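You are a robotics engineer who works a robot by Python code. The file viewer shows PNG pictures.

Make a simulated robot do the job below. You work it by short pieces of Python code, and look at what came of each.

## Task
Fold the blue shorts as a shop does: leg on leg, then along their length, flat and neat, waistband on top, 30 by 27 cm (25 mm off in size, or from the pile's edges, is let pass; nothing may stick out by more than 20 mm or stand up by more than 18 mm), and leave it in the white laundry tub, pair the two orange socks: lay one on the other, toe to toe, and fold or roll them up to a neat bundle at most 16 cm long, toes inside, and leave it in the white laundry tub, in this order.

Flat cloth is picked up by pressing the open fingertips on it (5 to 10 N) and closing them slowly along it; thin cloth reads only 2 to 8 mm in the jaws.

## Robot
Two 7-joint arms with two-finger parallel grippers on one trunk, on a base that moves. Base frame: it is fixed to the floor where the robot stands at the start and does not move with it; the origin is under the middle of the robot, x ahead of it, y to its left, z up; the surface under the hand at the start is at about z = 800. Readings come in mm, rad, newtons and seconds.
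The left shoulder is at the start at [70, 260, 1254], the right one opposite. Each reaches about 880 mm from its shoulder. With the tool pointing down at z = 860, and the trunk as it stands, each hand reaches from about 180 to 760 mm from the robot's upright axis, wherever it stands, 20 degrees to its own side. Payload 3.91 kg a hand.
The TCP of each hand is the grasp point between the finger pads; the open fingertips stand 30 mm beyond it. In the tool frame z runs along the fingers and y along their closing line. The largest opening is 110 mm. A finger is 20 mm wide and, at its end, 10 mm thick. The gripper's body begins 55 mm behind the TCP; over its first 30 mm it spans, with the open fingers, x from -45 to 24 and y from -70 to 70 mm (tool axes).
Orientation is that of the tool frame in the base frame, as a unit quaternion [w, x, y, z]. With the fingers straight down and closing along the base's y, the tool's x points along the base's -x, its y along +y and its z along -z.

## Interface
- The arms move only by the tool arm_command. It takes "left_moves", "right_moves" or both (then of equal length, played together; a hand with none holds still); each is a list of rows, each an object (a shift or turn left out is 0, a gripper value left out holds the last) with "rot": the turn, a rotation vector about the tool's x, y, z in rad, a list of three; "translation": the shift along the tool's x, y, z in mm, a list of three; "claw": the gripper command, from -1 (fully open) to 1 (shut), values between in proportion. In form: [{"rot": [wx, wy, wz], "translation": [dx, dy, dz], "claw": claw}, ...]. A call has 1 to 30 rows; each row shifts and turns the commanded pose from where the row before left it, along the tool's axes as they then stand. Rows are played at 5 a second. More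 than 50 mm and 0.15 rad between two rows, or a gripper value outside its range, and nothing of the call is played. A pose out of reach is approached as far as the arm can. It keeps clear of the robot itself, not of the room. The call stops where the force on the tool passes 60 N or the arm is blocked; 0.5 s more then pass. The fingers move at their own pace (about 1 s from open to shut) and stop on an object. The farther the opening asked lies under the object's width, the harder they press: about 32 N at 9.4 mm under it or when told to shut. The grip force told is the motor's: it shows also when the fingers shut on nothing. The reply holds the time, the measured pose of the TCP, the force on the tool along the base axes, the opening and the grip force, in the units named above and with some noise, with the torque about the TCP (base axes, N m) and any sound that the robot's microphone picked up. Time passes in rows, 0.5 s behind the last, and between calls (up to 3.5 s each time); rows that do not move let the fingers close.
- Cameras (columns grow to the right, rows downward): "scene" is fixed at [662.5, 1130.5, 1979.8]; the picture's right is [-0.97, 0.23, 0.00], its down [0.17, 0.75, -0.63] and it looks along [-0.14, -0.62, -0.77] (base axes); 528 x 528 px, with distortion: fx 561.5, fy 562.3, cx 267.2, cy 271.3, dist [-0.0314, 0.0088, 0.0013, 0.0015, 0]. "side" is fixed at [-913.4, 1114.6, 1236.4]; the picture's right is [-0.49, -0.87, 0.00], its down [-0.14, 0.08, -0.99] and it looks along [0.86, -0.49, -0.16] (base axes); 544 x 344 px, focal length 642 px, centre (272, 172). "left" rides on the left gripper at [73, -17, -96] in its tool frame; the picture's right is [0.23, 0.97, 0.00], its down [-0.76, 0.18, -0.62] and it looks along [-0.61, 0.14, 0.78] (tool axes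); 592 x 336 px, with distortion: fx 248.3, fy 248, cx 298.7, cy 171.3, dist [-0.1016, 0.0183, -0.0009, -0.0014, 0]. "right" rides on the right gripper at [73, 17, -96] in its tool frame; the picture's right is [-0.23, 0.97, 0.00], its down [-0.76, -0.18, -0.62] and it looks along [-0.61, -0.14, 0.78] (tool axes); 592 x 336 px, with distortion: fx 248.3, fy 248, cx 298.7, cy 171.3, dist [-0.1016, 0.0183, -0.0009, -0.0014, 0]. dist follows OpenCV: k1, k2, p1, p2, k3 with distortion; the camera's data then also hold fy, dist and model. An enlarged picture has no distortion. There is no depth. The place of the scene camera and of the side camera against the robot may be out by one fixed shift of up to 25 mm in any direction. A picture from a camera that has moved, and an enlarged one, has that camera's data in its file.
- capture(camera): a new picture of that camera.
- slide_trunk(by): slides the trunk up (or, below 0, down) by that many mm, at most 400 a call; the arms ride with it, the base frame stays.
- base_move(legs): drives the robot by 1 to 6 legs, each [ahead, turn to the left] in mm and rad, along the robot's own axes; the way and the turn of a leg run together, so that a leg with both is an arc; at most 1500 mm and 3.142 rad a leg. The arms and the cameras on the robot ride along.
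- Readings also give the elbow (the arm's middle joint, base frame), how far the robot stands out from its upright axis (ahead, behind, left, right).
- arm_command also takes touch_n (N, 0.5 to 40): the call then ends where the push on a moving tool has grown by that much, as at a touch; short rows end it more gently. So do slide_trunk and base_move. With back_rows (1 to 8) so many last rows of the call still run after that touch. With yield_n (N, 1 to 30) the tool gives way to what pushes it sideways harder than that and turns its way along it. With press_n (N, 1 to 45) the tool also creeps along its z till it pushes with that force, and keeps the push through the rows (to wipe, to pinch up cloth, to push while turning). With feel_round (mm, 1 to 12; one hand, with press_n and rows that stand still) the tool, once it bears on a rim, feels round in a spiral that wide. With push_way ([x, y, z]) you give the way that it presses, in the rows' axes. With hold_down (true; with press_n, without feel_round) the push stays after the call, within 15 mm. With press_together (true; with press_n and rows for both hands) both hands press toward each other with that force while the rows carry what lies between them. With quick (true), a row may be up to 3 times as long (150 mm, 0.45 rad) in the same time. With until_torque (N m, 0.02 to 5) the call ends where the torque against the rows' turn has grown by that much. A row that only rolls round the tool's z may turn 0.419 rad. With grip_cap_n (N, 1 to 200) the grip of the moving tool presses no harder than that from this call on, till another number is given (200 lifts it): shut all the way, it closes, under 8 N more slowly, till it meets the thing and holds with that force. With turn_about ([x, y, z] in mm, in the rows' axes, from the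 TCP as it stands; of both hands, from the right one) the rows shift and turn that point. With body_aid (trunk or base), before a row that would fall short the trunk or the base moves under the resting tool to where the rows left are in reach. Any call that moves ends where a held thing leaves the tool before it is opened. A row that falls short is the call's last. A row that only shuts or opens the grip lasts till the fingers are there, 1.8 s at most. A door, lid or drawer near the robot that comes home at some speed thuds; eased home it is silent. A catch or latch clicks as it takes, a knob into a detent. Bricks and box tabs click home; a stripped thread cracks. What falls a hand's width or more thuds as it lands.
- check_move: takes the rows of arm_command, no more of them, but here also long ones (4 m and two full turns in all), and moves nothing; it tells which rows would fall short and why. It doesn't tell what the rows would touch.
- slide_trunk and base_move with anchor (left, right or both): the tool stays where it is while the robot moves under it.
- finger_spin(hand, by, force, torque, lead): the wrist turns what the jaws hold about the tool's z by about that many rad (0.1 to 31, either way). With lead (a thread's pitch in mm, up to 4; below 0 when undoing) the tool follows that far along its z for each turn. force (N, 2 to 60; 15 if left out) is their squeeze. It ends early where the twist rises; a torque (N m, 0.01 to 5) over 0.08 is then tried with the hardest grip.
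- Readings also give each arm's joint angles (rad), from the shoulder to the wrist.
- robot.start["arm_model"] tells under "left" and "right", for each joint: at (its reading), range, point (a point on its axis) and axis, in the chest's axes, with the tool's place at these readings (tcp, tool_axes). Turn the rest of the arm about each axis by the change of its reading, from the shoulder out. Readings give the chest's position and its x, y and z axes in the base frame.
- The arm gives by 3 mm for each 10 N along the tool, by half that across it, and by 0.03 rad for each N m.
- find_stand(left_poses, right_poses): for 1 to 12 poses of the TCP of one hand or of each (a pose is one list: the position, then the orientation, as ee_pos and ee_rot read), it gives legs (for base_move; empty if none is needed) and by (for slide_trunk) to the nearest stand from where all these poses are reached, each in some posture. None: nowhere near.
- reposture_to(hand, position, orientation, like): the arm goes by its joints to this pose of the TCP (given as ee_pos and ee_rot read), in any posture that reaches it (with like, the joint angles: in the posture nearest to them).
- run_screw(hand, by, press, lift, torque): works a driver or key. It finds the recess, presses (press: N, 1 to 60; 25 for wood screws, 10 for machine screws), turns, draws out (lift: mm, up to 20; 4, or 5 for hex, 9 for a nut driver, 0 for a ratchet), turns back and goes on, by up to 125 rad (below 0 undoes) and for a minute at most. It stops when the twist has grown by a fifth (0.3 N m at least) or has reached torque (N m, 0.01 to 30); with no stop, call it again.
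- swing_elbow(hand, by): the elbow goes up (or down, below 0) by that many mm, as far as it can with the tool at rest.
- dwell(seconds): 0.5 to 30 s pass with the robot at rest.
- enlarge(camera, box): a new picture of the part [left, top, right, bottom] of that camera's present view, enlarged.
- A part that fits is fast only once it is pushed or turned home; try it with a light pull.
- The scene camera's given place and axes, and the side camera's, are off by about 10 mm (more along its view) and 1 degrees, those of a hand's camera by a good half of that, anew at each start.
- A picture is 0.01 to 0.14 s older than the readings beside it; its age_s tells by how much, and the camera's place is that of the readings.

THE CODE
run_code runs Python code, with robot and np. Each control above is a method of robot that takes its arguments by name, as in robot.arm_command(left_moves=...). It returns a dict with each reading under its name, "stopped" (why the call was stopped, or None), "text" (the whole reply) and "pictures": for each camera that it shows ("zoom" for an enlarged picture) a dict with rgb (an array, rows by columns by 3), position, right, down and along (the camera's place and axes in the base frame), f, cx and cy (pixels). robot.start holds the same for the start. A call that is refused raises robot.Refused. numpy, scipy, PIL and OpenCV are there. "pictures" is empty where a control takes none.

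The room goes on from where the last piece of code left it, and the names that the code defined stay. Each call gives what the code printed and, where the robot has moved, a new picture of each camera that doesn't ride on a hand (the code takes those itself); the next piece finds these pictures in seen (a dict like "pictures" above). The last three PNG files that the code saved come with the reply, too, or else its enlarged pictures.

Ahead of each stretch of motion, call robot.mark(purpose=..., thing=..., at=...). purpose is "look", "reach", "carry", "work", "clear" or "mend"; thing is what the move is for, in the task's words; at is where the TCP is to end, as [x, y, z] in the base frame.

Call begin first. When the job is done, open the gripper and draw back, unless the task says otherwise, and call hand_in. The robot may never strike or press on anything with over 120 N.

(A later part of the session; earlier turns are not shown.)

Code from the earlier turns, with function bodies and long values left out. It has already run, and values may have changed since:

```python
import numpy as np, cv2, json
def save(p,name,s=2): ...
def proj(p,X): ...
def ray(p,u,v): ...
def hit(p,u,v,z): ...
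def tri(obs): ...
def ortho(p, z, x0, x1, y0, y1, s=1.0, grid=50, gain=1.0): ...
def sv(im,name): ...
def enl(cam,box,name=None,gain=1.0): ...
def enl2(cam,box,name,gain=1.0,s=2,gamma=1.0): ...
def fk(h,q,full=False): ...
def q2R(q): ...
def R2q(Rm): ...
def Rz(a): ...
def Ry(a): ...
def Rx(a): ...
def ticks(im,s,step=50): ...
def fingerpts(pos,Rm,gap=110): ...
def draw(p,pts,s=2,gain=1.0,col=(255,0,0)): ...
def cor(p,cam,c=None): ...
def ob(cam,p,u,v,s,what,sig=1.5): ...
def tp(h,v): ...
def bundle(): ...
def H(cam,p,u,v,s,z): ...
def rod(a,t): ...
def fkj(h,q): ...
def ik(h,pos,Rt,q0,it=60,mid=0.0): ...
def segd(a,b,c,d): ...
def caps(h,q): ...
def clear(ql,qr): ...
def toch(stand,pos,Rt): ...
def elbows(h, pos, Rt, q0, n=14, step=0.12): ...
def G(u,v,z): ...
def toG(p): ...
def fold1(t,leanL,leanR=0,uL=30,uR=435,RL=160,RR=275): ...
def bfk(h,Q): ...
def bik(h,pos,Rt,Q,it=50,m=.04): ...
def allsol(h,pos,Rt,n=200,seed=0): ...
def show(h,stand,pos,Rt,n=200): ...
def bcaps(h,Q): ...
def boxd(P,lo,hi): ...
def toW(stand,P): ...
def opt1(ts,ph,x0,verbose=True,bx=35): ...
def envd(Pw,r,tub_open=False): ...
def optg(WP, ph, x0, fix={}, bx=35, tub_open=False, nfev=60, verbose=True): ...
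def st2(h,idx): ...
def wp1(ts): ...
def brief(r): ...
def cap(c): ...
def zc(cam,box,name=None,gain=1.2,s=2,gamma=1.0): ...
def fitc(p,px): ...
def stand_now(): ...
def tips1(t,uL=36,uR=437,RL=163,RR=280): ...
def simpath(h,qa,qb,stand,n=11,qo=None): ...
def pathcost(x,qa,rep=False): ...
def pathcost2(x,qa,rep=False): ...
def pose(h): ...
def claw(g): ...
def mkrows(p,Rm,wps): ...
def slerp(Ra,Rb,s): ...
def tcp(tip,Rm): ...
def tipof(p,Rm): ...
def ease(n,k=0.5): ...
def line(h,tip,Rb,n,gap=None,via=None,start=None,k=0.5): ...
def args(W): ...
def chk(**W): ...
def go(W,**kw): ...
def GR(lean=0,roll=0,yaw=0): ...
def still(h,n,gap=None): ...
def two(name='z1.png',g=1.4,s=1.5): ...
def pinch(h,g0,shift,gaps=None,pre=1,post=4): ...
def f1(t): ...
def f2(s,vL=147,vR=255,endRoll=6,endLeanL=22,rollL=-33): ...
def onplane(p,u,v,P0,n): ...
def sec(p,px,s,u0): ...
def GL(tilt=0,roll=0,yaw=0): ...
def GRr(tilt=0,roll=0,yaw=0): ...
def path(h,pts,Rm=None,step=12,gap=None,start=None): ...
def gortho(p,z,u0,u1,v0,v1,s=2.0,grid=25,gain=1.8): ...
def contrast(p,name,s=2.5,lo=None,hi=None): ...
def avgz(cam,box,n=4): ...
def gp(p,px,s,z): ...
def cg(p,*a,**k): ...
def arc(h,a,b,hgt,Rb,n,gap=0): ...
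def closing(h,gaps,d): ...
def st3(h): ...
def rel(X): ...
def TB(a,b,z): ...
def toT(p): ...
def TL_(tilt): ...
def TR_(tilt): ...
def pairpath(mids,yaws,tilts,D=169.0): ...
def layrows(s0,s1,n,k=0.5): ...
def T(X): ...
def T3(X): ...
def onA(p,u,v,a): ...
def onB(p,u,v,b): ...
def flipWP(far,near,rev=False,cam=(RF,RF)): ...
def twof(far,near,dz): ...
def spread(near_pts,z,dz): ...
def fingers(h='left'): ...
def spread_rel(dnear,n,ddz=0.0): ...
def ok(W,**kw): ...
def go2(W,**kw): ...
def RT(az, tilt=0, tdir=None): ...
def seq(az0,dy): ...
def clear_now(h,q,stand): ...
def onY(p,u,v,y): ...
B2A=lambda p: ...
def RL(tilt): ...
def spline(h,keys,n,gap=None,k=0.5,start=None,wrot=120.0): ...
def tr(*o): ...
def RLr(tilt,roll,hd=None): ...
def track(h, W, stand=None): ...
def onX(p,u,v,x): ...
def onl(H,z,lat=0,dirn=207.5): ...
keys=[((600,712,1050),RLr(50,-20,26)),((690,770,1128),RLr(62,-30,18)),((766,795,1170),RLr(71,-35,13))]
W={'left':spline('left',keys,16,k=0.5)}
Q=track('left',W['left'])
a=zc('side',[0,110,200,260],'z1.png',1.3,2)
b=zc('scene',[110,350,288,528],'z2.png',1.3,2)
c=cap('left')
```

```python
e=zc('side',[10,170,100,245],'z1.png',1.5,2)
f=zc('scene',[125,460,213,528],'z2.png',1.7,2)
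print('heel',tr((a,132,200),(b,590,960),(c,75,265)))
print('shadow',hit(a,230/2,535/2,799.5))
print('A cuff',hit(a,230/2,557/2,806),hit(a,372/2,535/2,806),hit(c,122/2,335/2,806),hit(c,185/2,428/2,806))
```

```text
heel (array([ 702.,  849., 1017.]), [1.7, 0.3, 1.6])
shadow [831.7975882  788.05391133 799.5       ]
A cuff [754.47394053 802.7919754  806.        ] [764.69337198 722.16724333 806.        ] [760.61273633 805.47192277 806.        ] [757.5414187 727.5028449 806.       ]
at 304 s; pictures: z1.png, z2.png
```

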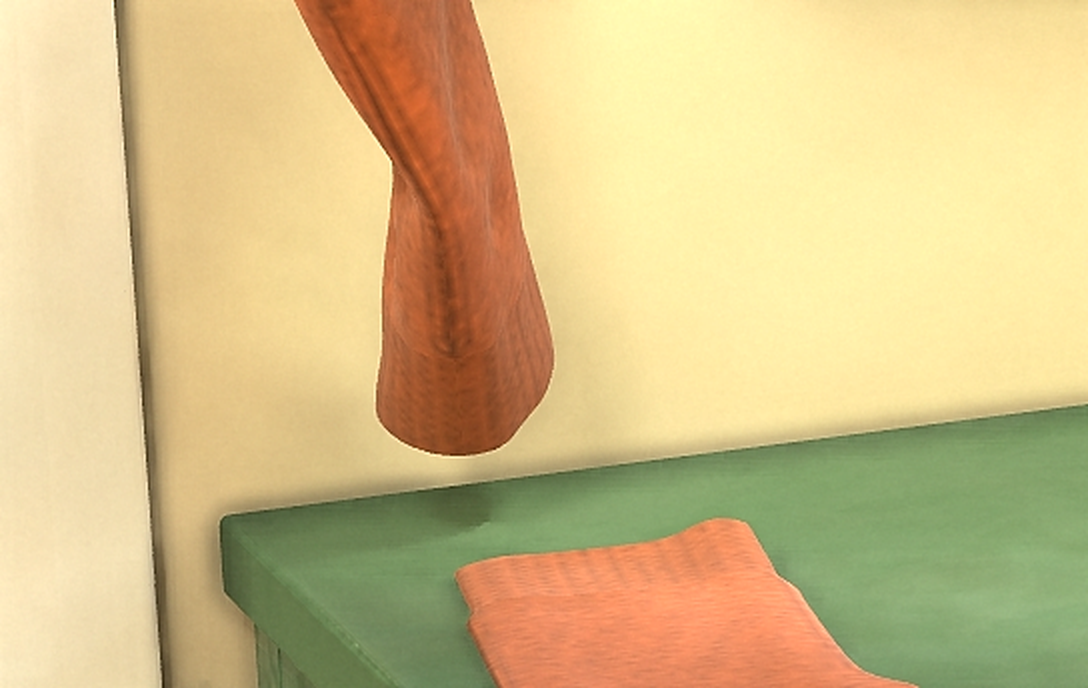

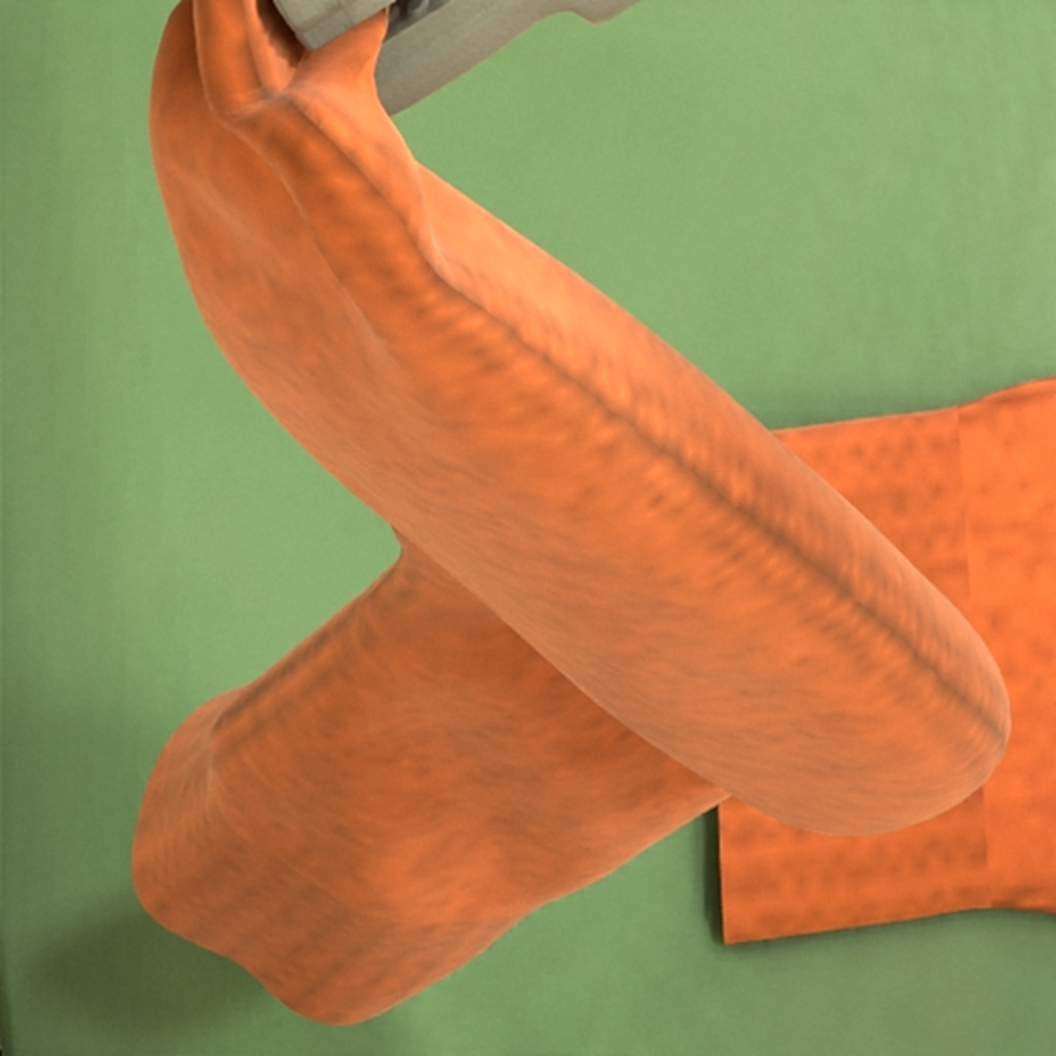

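```python
print('outer low',tr((e,455,455),(f,345,1022)), tr((e,400,440),(f,345,1022)))
print('inner',tr((e,553,360),(f,150,800)), tr((e,553,360),(f,215,735)))
print('A',hit(f,725/2,942/2,806))
```

```text
outer low (array([821., 799., 819.]), [8.9, 8.9]) (array([821., 808., 827.]), [2.6, 2.6])
inner (array([846., 764., 839.]), [8.2, 8.2]) (array([835., 762., 842.]), [3.8, 3.8])
A [761.48842074 806.02520551 806.        ]
at 304 s; pictures: none, as the robot has not moved
```

```python
robot.mark(purpose='carry',thing='orange sock, laid on the other one toe to toe',at=[441,636,841])
keys=[((724,793,1151),RLr(68,-35,13)),((655,790,1122),RLr(61,-33,14)),((592,786,1078),RLr(54,-30,15))]
W={'left':spline('left',keys,13,k=0.5)}
r=go2(W)
a=zc('side',[0,150,170,270],'z1.png',1.3,2)
b=zc('scene',[150,360,318,528],'z2.png',1.3,2)
c=cap('left'); save(np.clip(c['rgb']*1.3,0,255).astype(np.uint8),'z3.png',2)
```

```text
t 307.1 stopped: None
left tip [ 591.4  784.6 1078.4] z [ 0.78  0.21 -0.59] y [ 0.62 -0.35  0.7 ] F [-0.2, 0.5, 0.4] gap 2.3 31.5 q [-0.46  0.66  1.35  1.54 -1.02 -0.53 -1.18] elb [175.0, 608.0, 1153.0]
right tip [ 261.5 -324.6 1195.3] z [ 0. -0. -1.] y [-0.79  0.62 -0.  ] F [-0.1, -0.2, 0.2] gap 48.4 0.1 q [ 2.11  0.75 -2.04  2.22 -1.27  0.26  1.63] elb [80.0, -469.0, 1549.0]
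base [-3.1, 126.3, -0.451] chest [-3.5, 123.3, 1408.8]
["left joints allow a turn about the tool's z of: [2.269, -4.538]", 'stops so far: 3']
at 308 s; pictures: scene, side, z1.png, z2.png, z3.png
```

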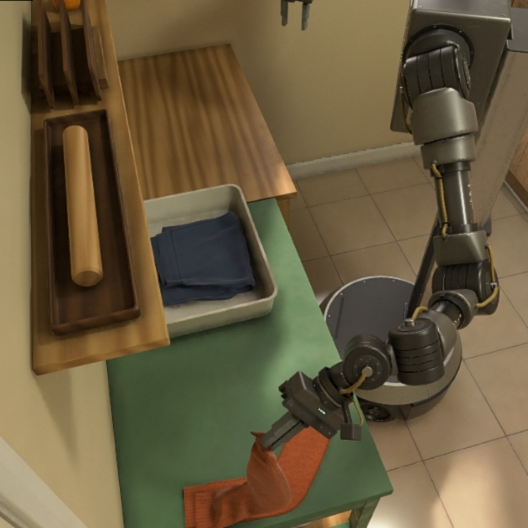

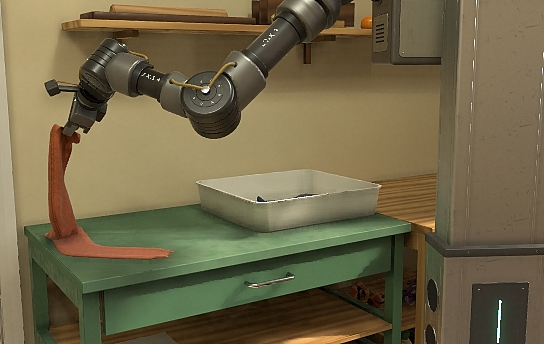

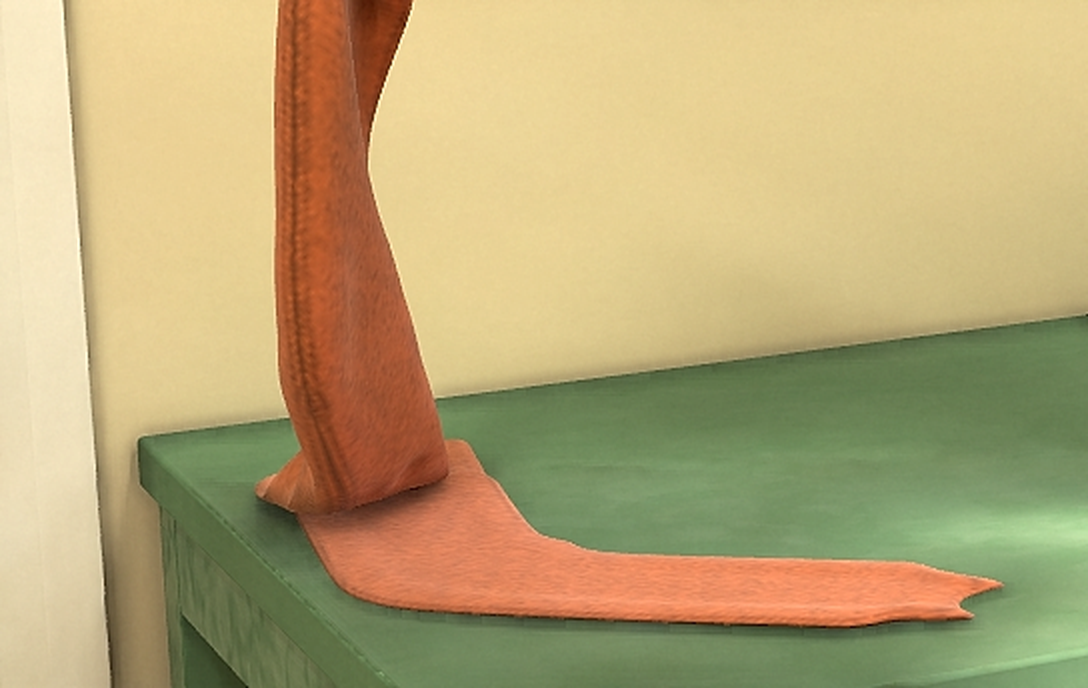

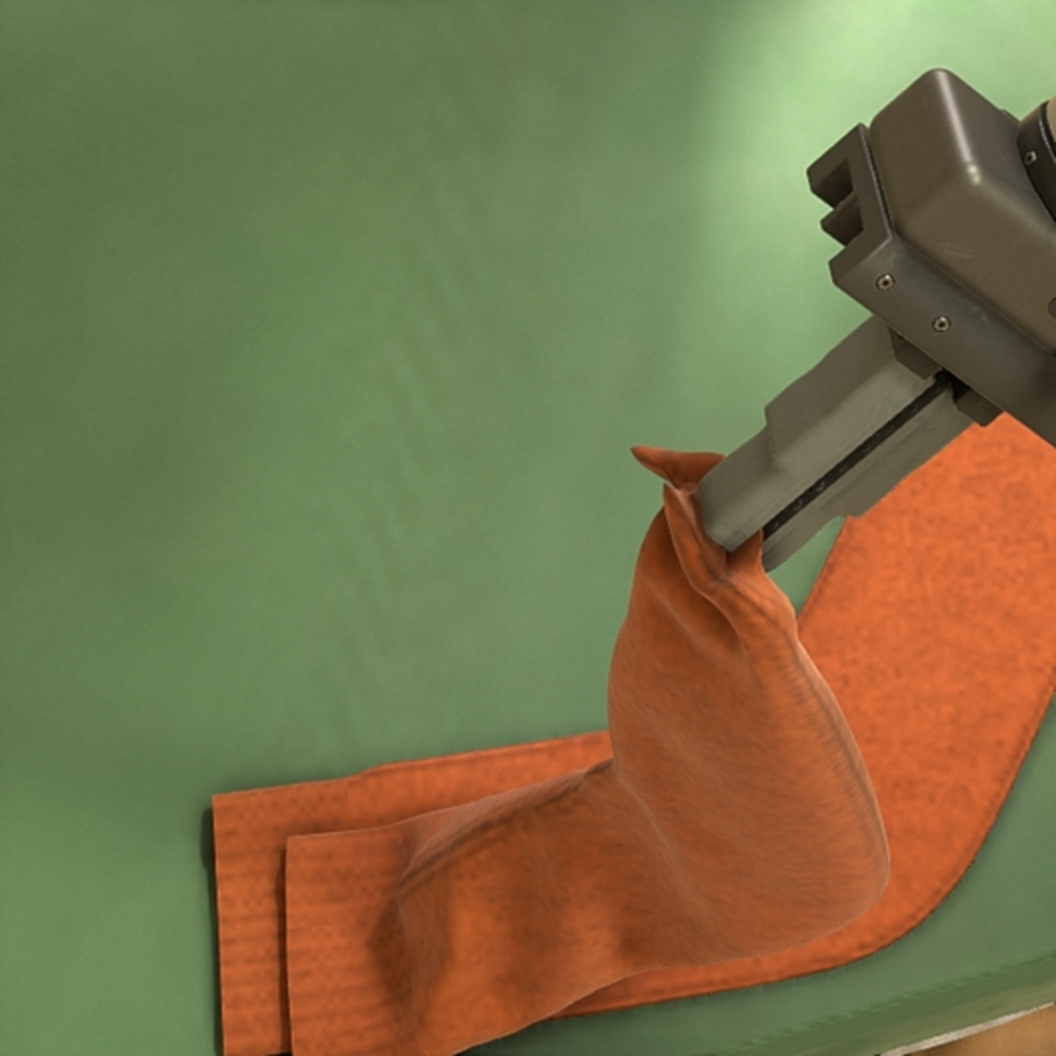

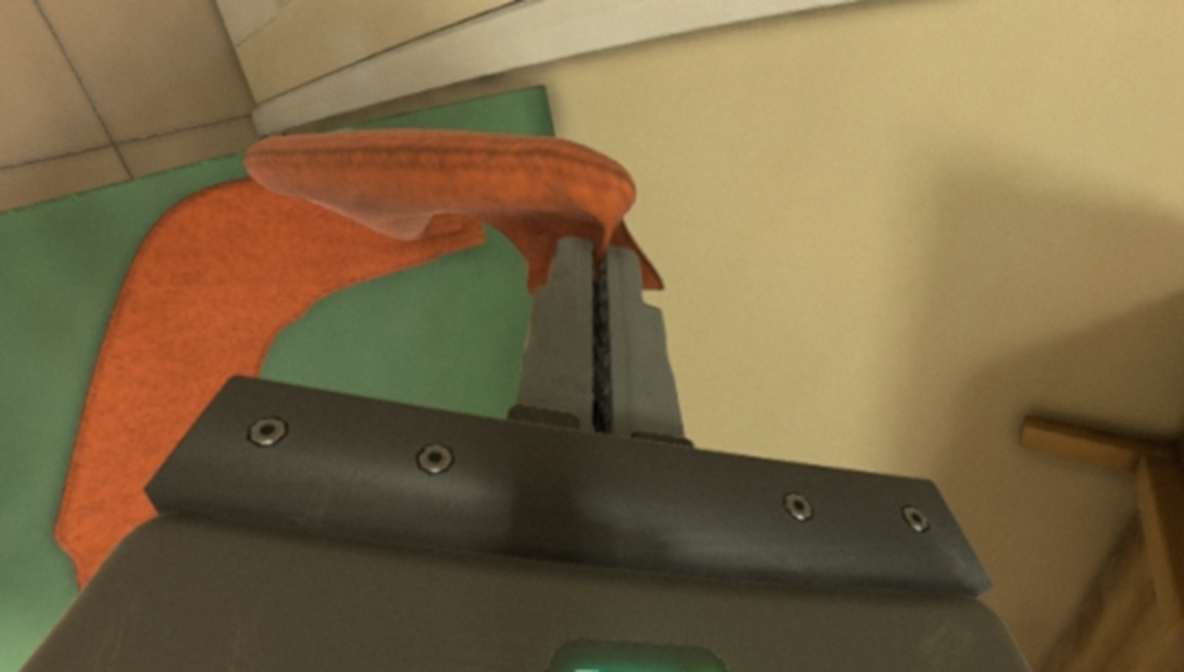

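```python
print('B cuff inner',hit(b,287/2,838/2,814),hit(b,291/2,1050/2,814),'A inner',hit(b,213/2,796/2,807))
print('B outer',hit(a,256/2,492/2,808), hit(a,256/2,492/2,804))
print('heel',tr((a,285,385),(b,885,880),(c,247,160)))
print('inner foot',hit(a,447/2,478/2,815))
```

```text
B cuff inner [732.40032268 746.07137853 814.        ] [740.14223573 810.32115503 814.        ] A inner [754.67307508 725.00026354 807.        ]
B outer [709.66876123 824.54356827 808.        ] [725.08459073 821.88043918 804.        ]
heel (array([560., 832., 892.]), [6.8, 8.7, 5.4])
inner foot [665.3737479  753.25035043 815.        ]
at 308 s; pictures: none, as the robot has not moved
```

```python
robot.mark(purpose='mend',thing='orange sock: set its cuff square on the other cuff',at=[738,770,1175])
keys=[((680,778,1135),RLr(63,-33,12)),((766,777,1166),RLr(71,-35,9))]
W={'left':spline('left',keys,11,k=0.5)}
Q=track('left',W['left']); d=clear_now('left',Q[-1],stand_now())[0]; print(d.min())
assert d.min()>18
r=go2(W)
a=zc('side',[0,150,170,270],'z1.png',1.3,2)
b=zc('scene',[125,440,213,528],'z2.png',1.6,2)
```

```text
36.0
t 310.2 stopped: None
left tip [ 766.5  776.4 1167. ] z [ 0.93  0.15 -0.33] y [ 0.36 -0.53  0.77] F [-0.5, 0.2, 0.0] gap 2.3 32.0 q [-0.12  0.9   1.03  1.19 -0.7  -0.32 -1.5 ] elb [297.0, 614.0, 1193.0]
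right tip [ 261.9 -324.7 1195.2] z [ 0. -0. -1.] y [-0.79  0.62 -0.  ] F [-0.1, -0.5, 0.1] gap 48.4 0.1 q [ 2.11  0.75 -2.04  2.22 -1.27  0.26  1.63] elb [80.0, -469.0, 1549.0]
base [-3.1, 126.3, -0.449] chest [-2.9, 123.2, 1408.4]
["left joints allow a turn about the tool's z of: [2.443, -6.283]", 'stops so far: 3']
at 312 s; pictures: scene, side, z1.png, z2.png
```

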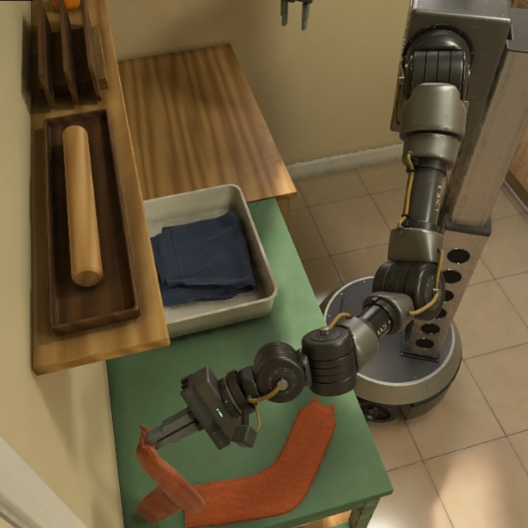

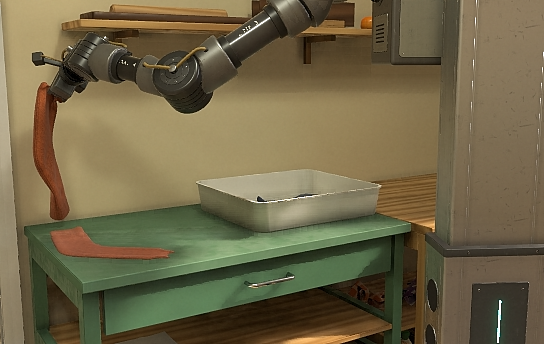

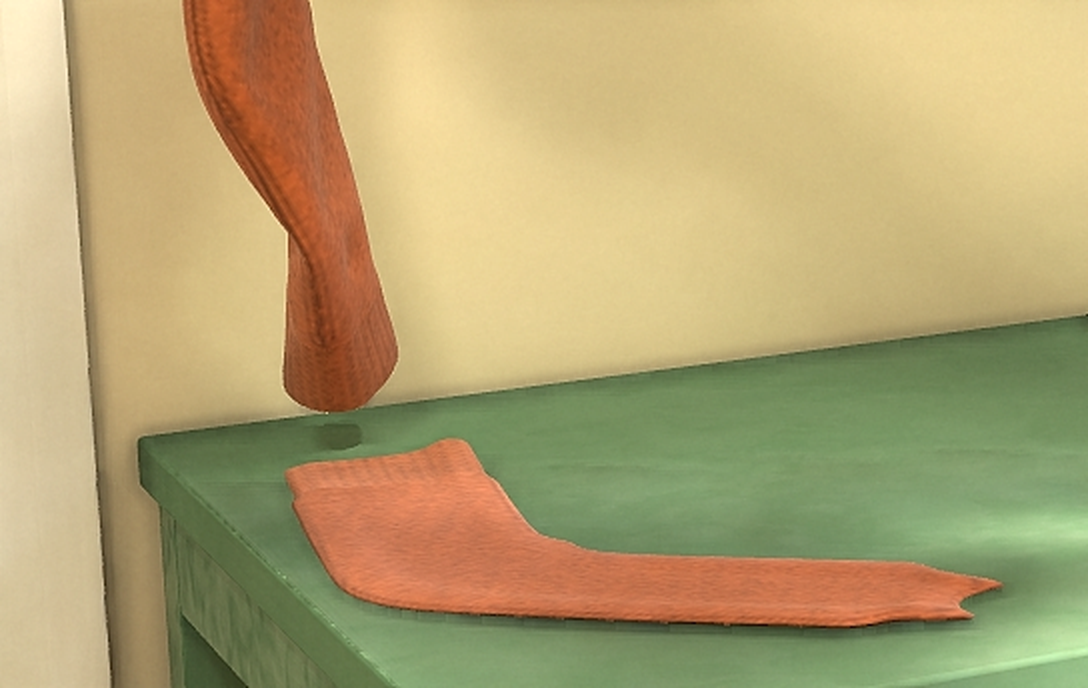

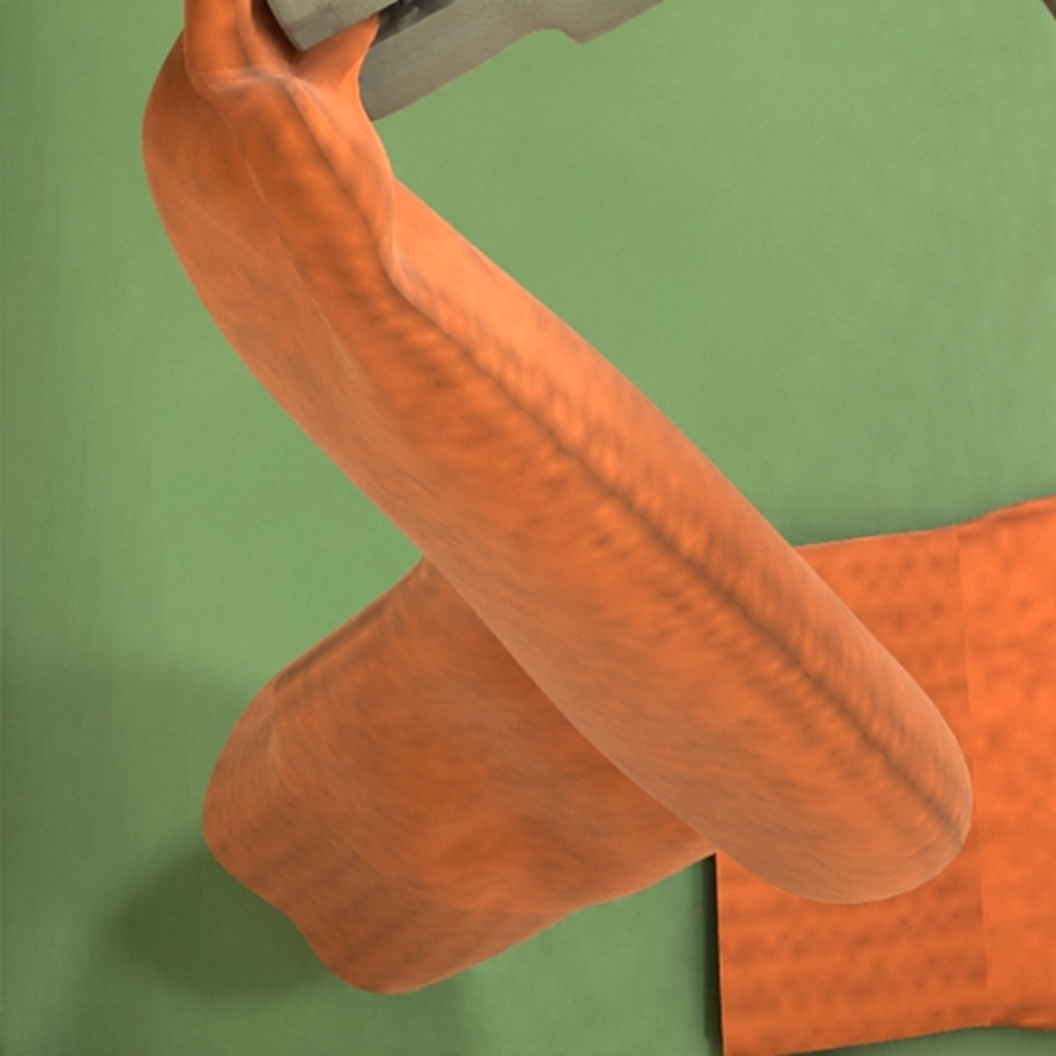

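```python
robot.mark(purpose='carry',thing='orange sock, laid on the other one toe to toe',at=[441,636,841])
keys=[((745,775,1153),RLr(68,-35,12)),((680,772,1122),RLr(61,-33,14)),((617,768,1078),RLr(54,-30,15))]
W={'left':spline('left',keys,12,k=0.5)}
r=go2(W)
a=zc('side',[0,150,170,270],'z1.png',1.3,2)
b=zc('scene',[150,360,318,528],'z2.png',1.3,2)
c=cap('left'); save(np.clip(c['rgb']*1.3,0,255).astype(np.uint8),'z3.png',2)
```

```text
t 316.0 stopped: None
left tip [ 617.2  766.5 1079.2] z [ 0.78  0.21 -0.59] y [ 0.62 -0.35  0.7 ] F [0.2, 0.1, 0.3] gap 2.3 31.8 q [-0.4   0.67  1.29  1.55 -1.   -0.58 -1.16] elb [194.0, 605.0, 1149.0]
right tip [ 261.5 -324.6 1195.3] z [ 0. -0. -1.] y [-0.79  0.62 -0.  ] F [-0.2, -0.4, 0.1] gap 48.4 0.2 q [ 2.11  0.75 -2.04  2.22 -1.27  0.26  1.63] elb [79.0, -469.0, 1549.0]
base [-3.1, 126.3, -0.451] chest [-3.5, 123.2, 1407.9]
["left joints allow a turn about the tool's z of: [2.269, -4.712]", 'stops so far: 3']
at 317 s; pictures: scene, side, z1.png, z2.png, z3.png
```

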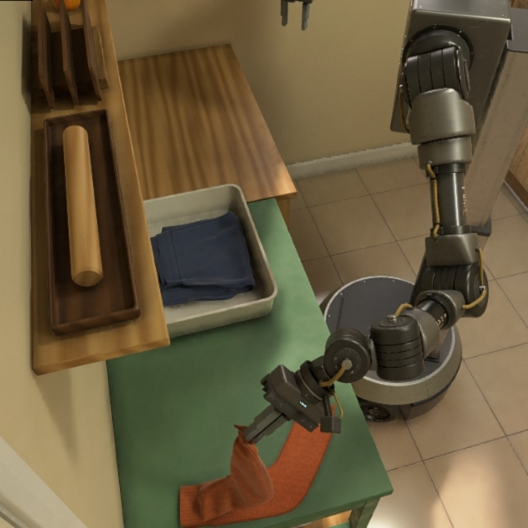

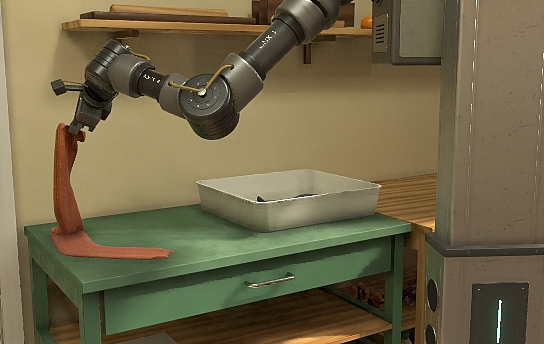

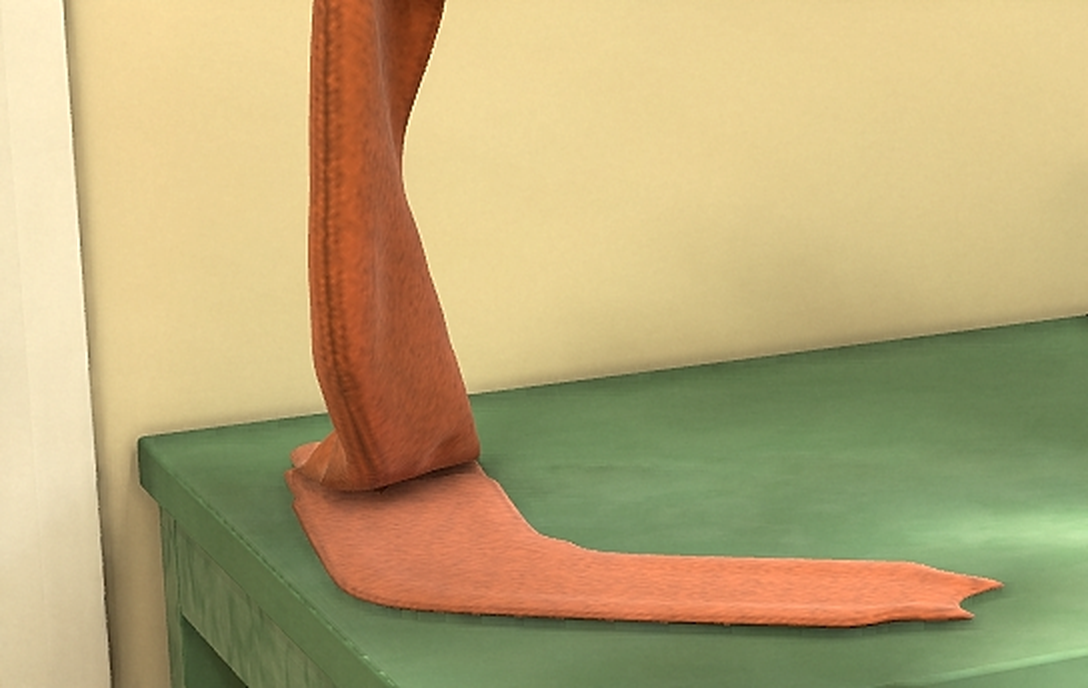

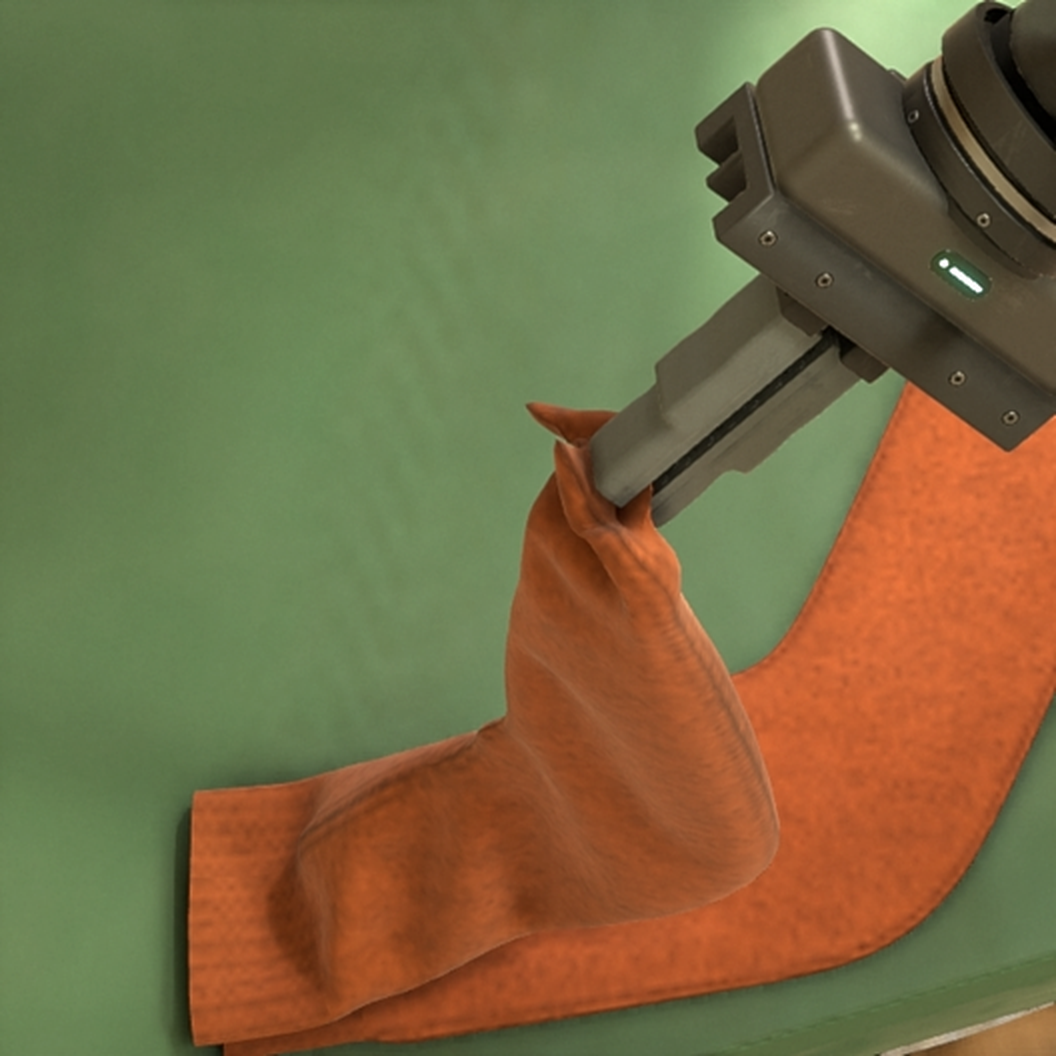

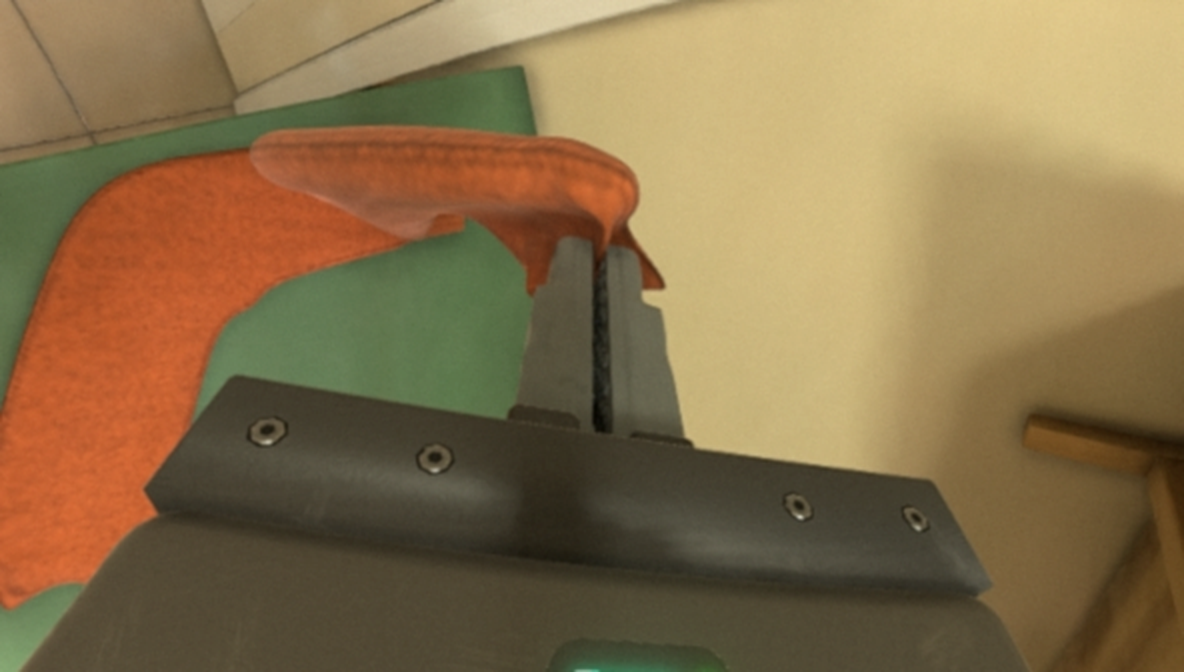

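```python
keys=[((548,748,1008),RLr(46,-22,19))]
W={'left':spline('left',keys,8,k=0.5)}
r=go2(W)
a=zc('side',[0,150,170,270],'z1.png',1.3,2)
b=zc('scene',[165,360,333,528],'z2.png',1.3,2)
c=cap('left'); save(np.clip(c['rgb']*1.3,0,255).astype(np.uint8),'z3.png',2)
```

```text
t 318.6 stopped: None
left tip [ 548.   746.3 1009.2] z [ 0.68  0.24 -0.69] y [ 0.73 -0.15  0.67] F [-0.1, 0.4, 0.3] gap 2.3 32.2 q [-0.43  0.51  1.3   1.65 -1.05 -0.7  -1.  ] elb [150.0, 572.0, 1118.0]
right tip [ 261.3 -324.7 1195.2] z [ 0. -0. -1.] y [-0.79  0.62 -0.  ] F [-0.5, -0.1, 0.0] gap 48.4 0.1 q [ 2.11  0.75 -2.04  2.22 -1.27  0.26  1.63] elb [80.0, -469.0, 1549.0]
base [-3.1, 126.3, -0.451] chest [-3.6, 123.0, 1408.3]
["left joints allow a turn about the tool's z of: [2.443, -4.363]", 'stops so far: 3']
at 319 s; pictures: scene, side, z1.png, z2.png, z3.png
```

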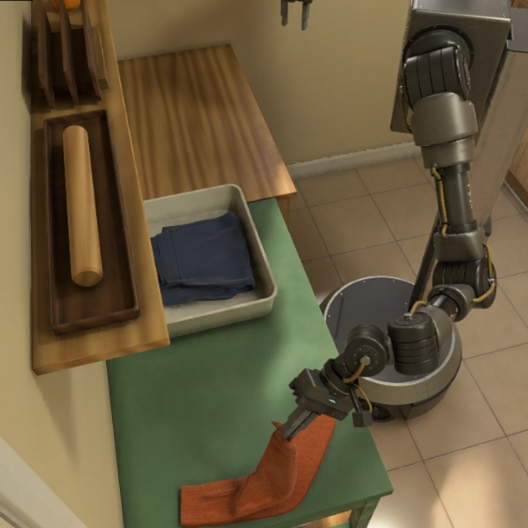

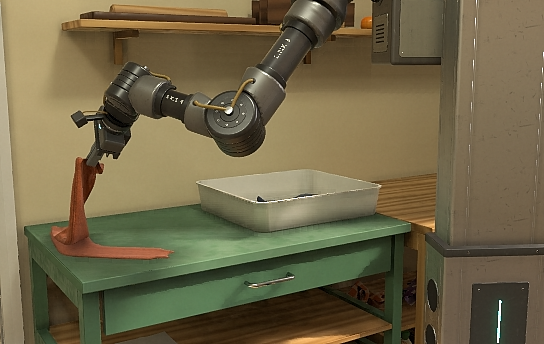

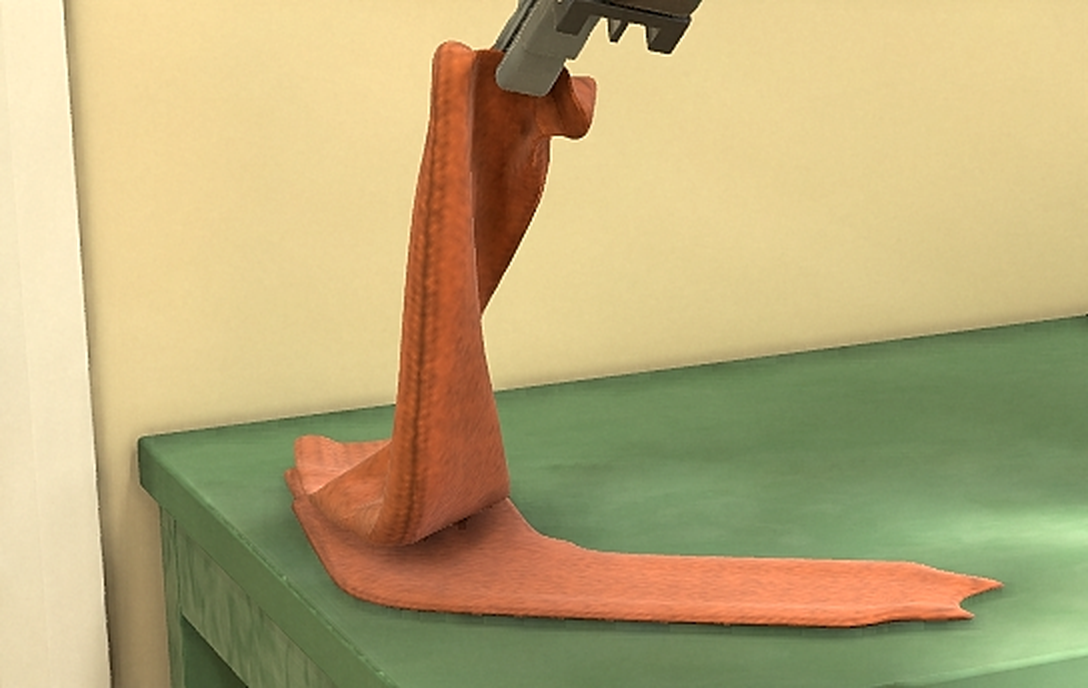

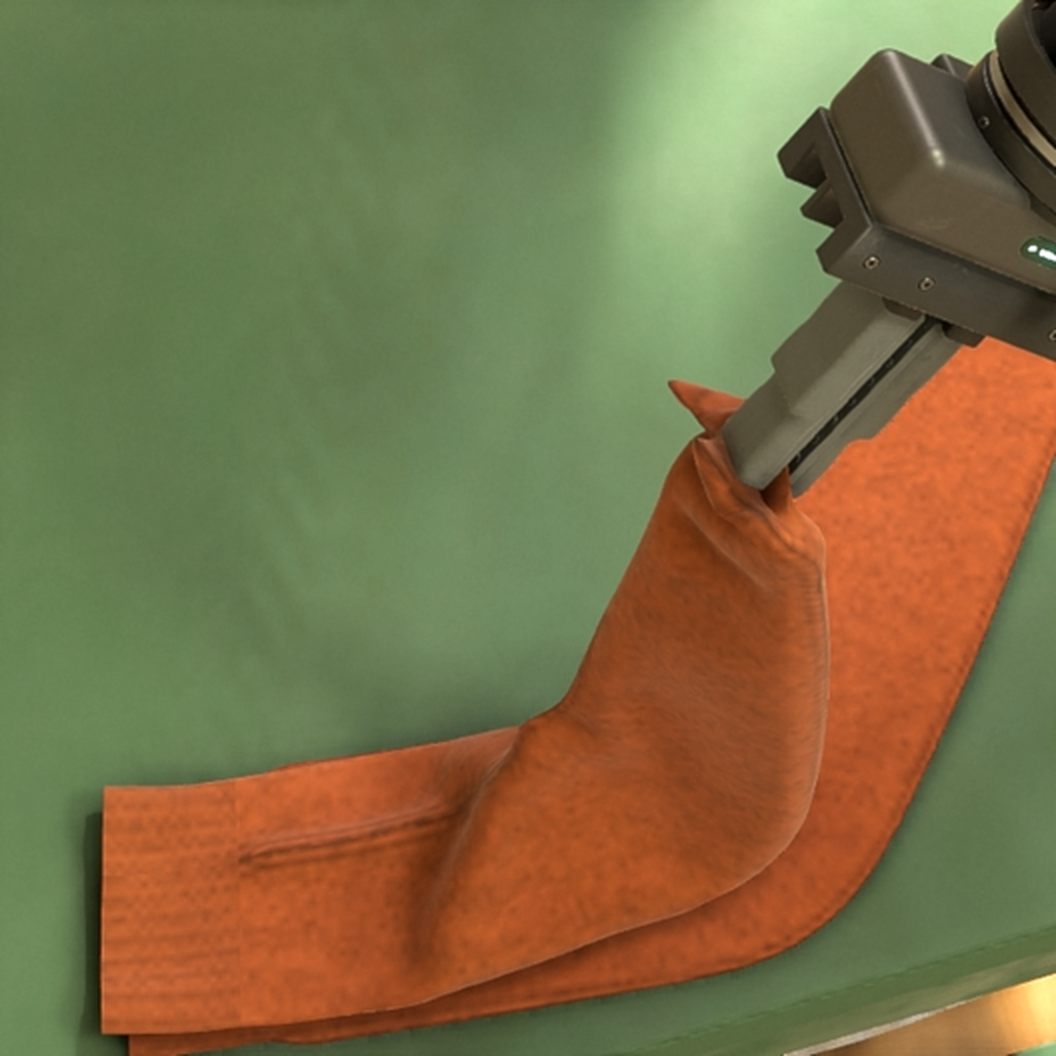

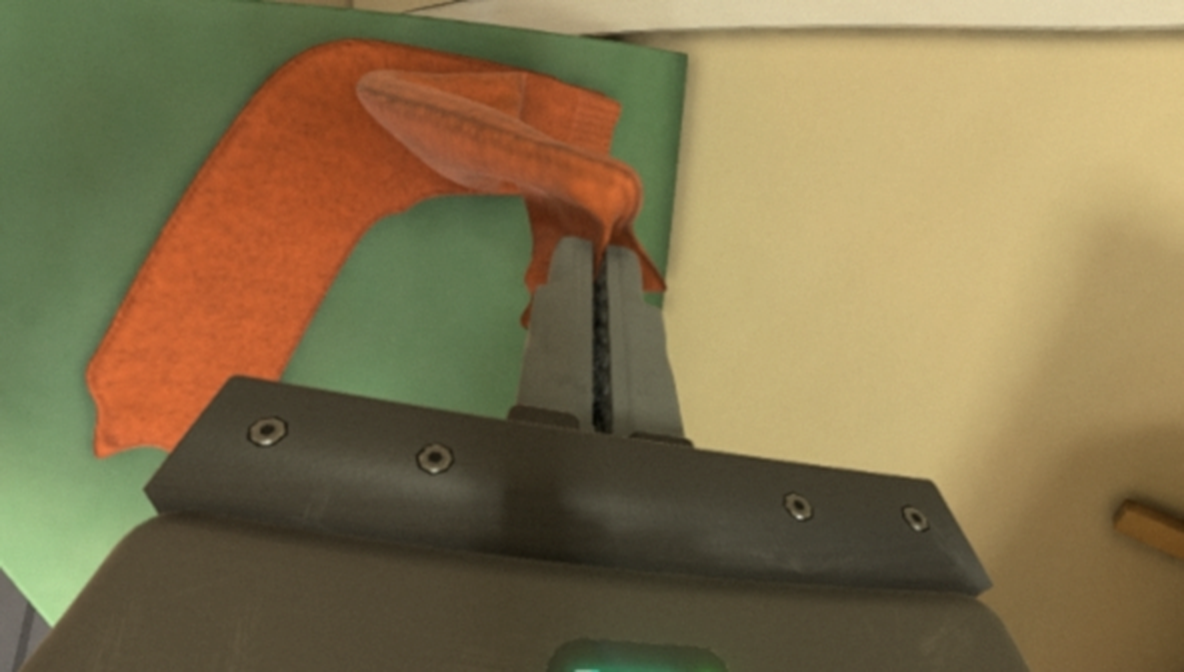

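```python
print('heel',tr((a,400,520),(b,790,845),(c,360,92)))
print('A heel',hit(c,335/2,42/2,803),hit(b,800/2,945/2,803))
print('inner bend B',tr((b,560,705),(a,485,320)))
print('A toe',hit(c,97/2,456/2,802),hit(c,88/2,380/2,802))
```

```text
heel (array([549., 796., 832.]), [2.3, 2.7, 3.4])
A heel [552.27772399 819.27571372 803.        ] [548.18881132 818.45058016 803.        ]
inner bend B (array([610., 752., 893.]), [5.6, 5.6])
A toe [402.06368977 619.02457064 802.        ] [410.88917701 661.38704085 802.        ]
at 319 s; pictures: none, as the robot has not moved
```

```python
keys=[((522,756,986),RLr(43,-18,21)),((484,714,932),RLr(36,-9,27)),((461,668,864),RL(28))]
W={'left':spline('left',keys,14,k=0.5)}
r=go2(W)
a=zc('side',[20,170,190,290],'z1.png',1.3,2)
b=zc('scene',[170,350,348,528],'z2.png',1.3,2)
c=cap('left'); save(np.clip(c['rgb']*1.3,0,255).astype(np.uint8),'z3.png',2)
```

```text
t 322.3 stopped: None
left tip [461.1 666.3 865.1] z [ 0.4   0.24 -0.88] y [0.75 0.46 0.47] F [-0.1, 0.2, 0.6] gap 2.3 32.3 q [-0.33  0.22  1.21  1.68 -0.95 -1.03 -0.68] elb [123.0, 473.0, 1062.0]
right tip [ 261.5 -324.7 1195.2] z [ 0. -0. -1.] y [-0.79  0.62 -0.  ] F [-0.3, 0.0, 0.3] gap 48.4 0.1 q [ 2.11  0.75 -2.04  2.22 -1.27  0.25  1.63] elb [80.0, -469.0, 1549.0]
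base [-3.1, 126.3, -0.451] chest [-3.4, 123.1, 1409.1]
["left joints allow a turn about the tool's z of: [3.665, -6.283]", 'stops so far: 3']
at 323 s; pictures: scene, side, z1.png, z2.png, z3.png
```

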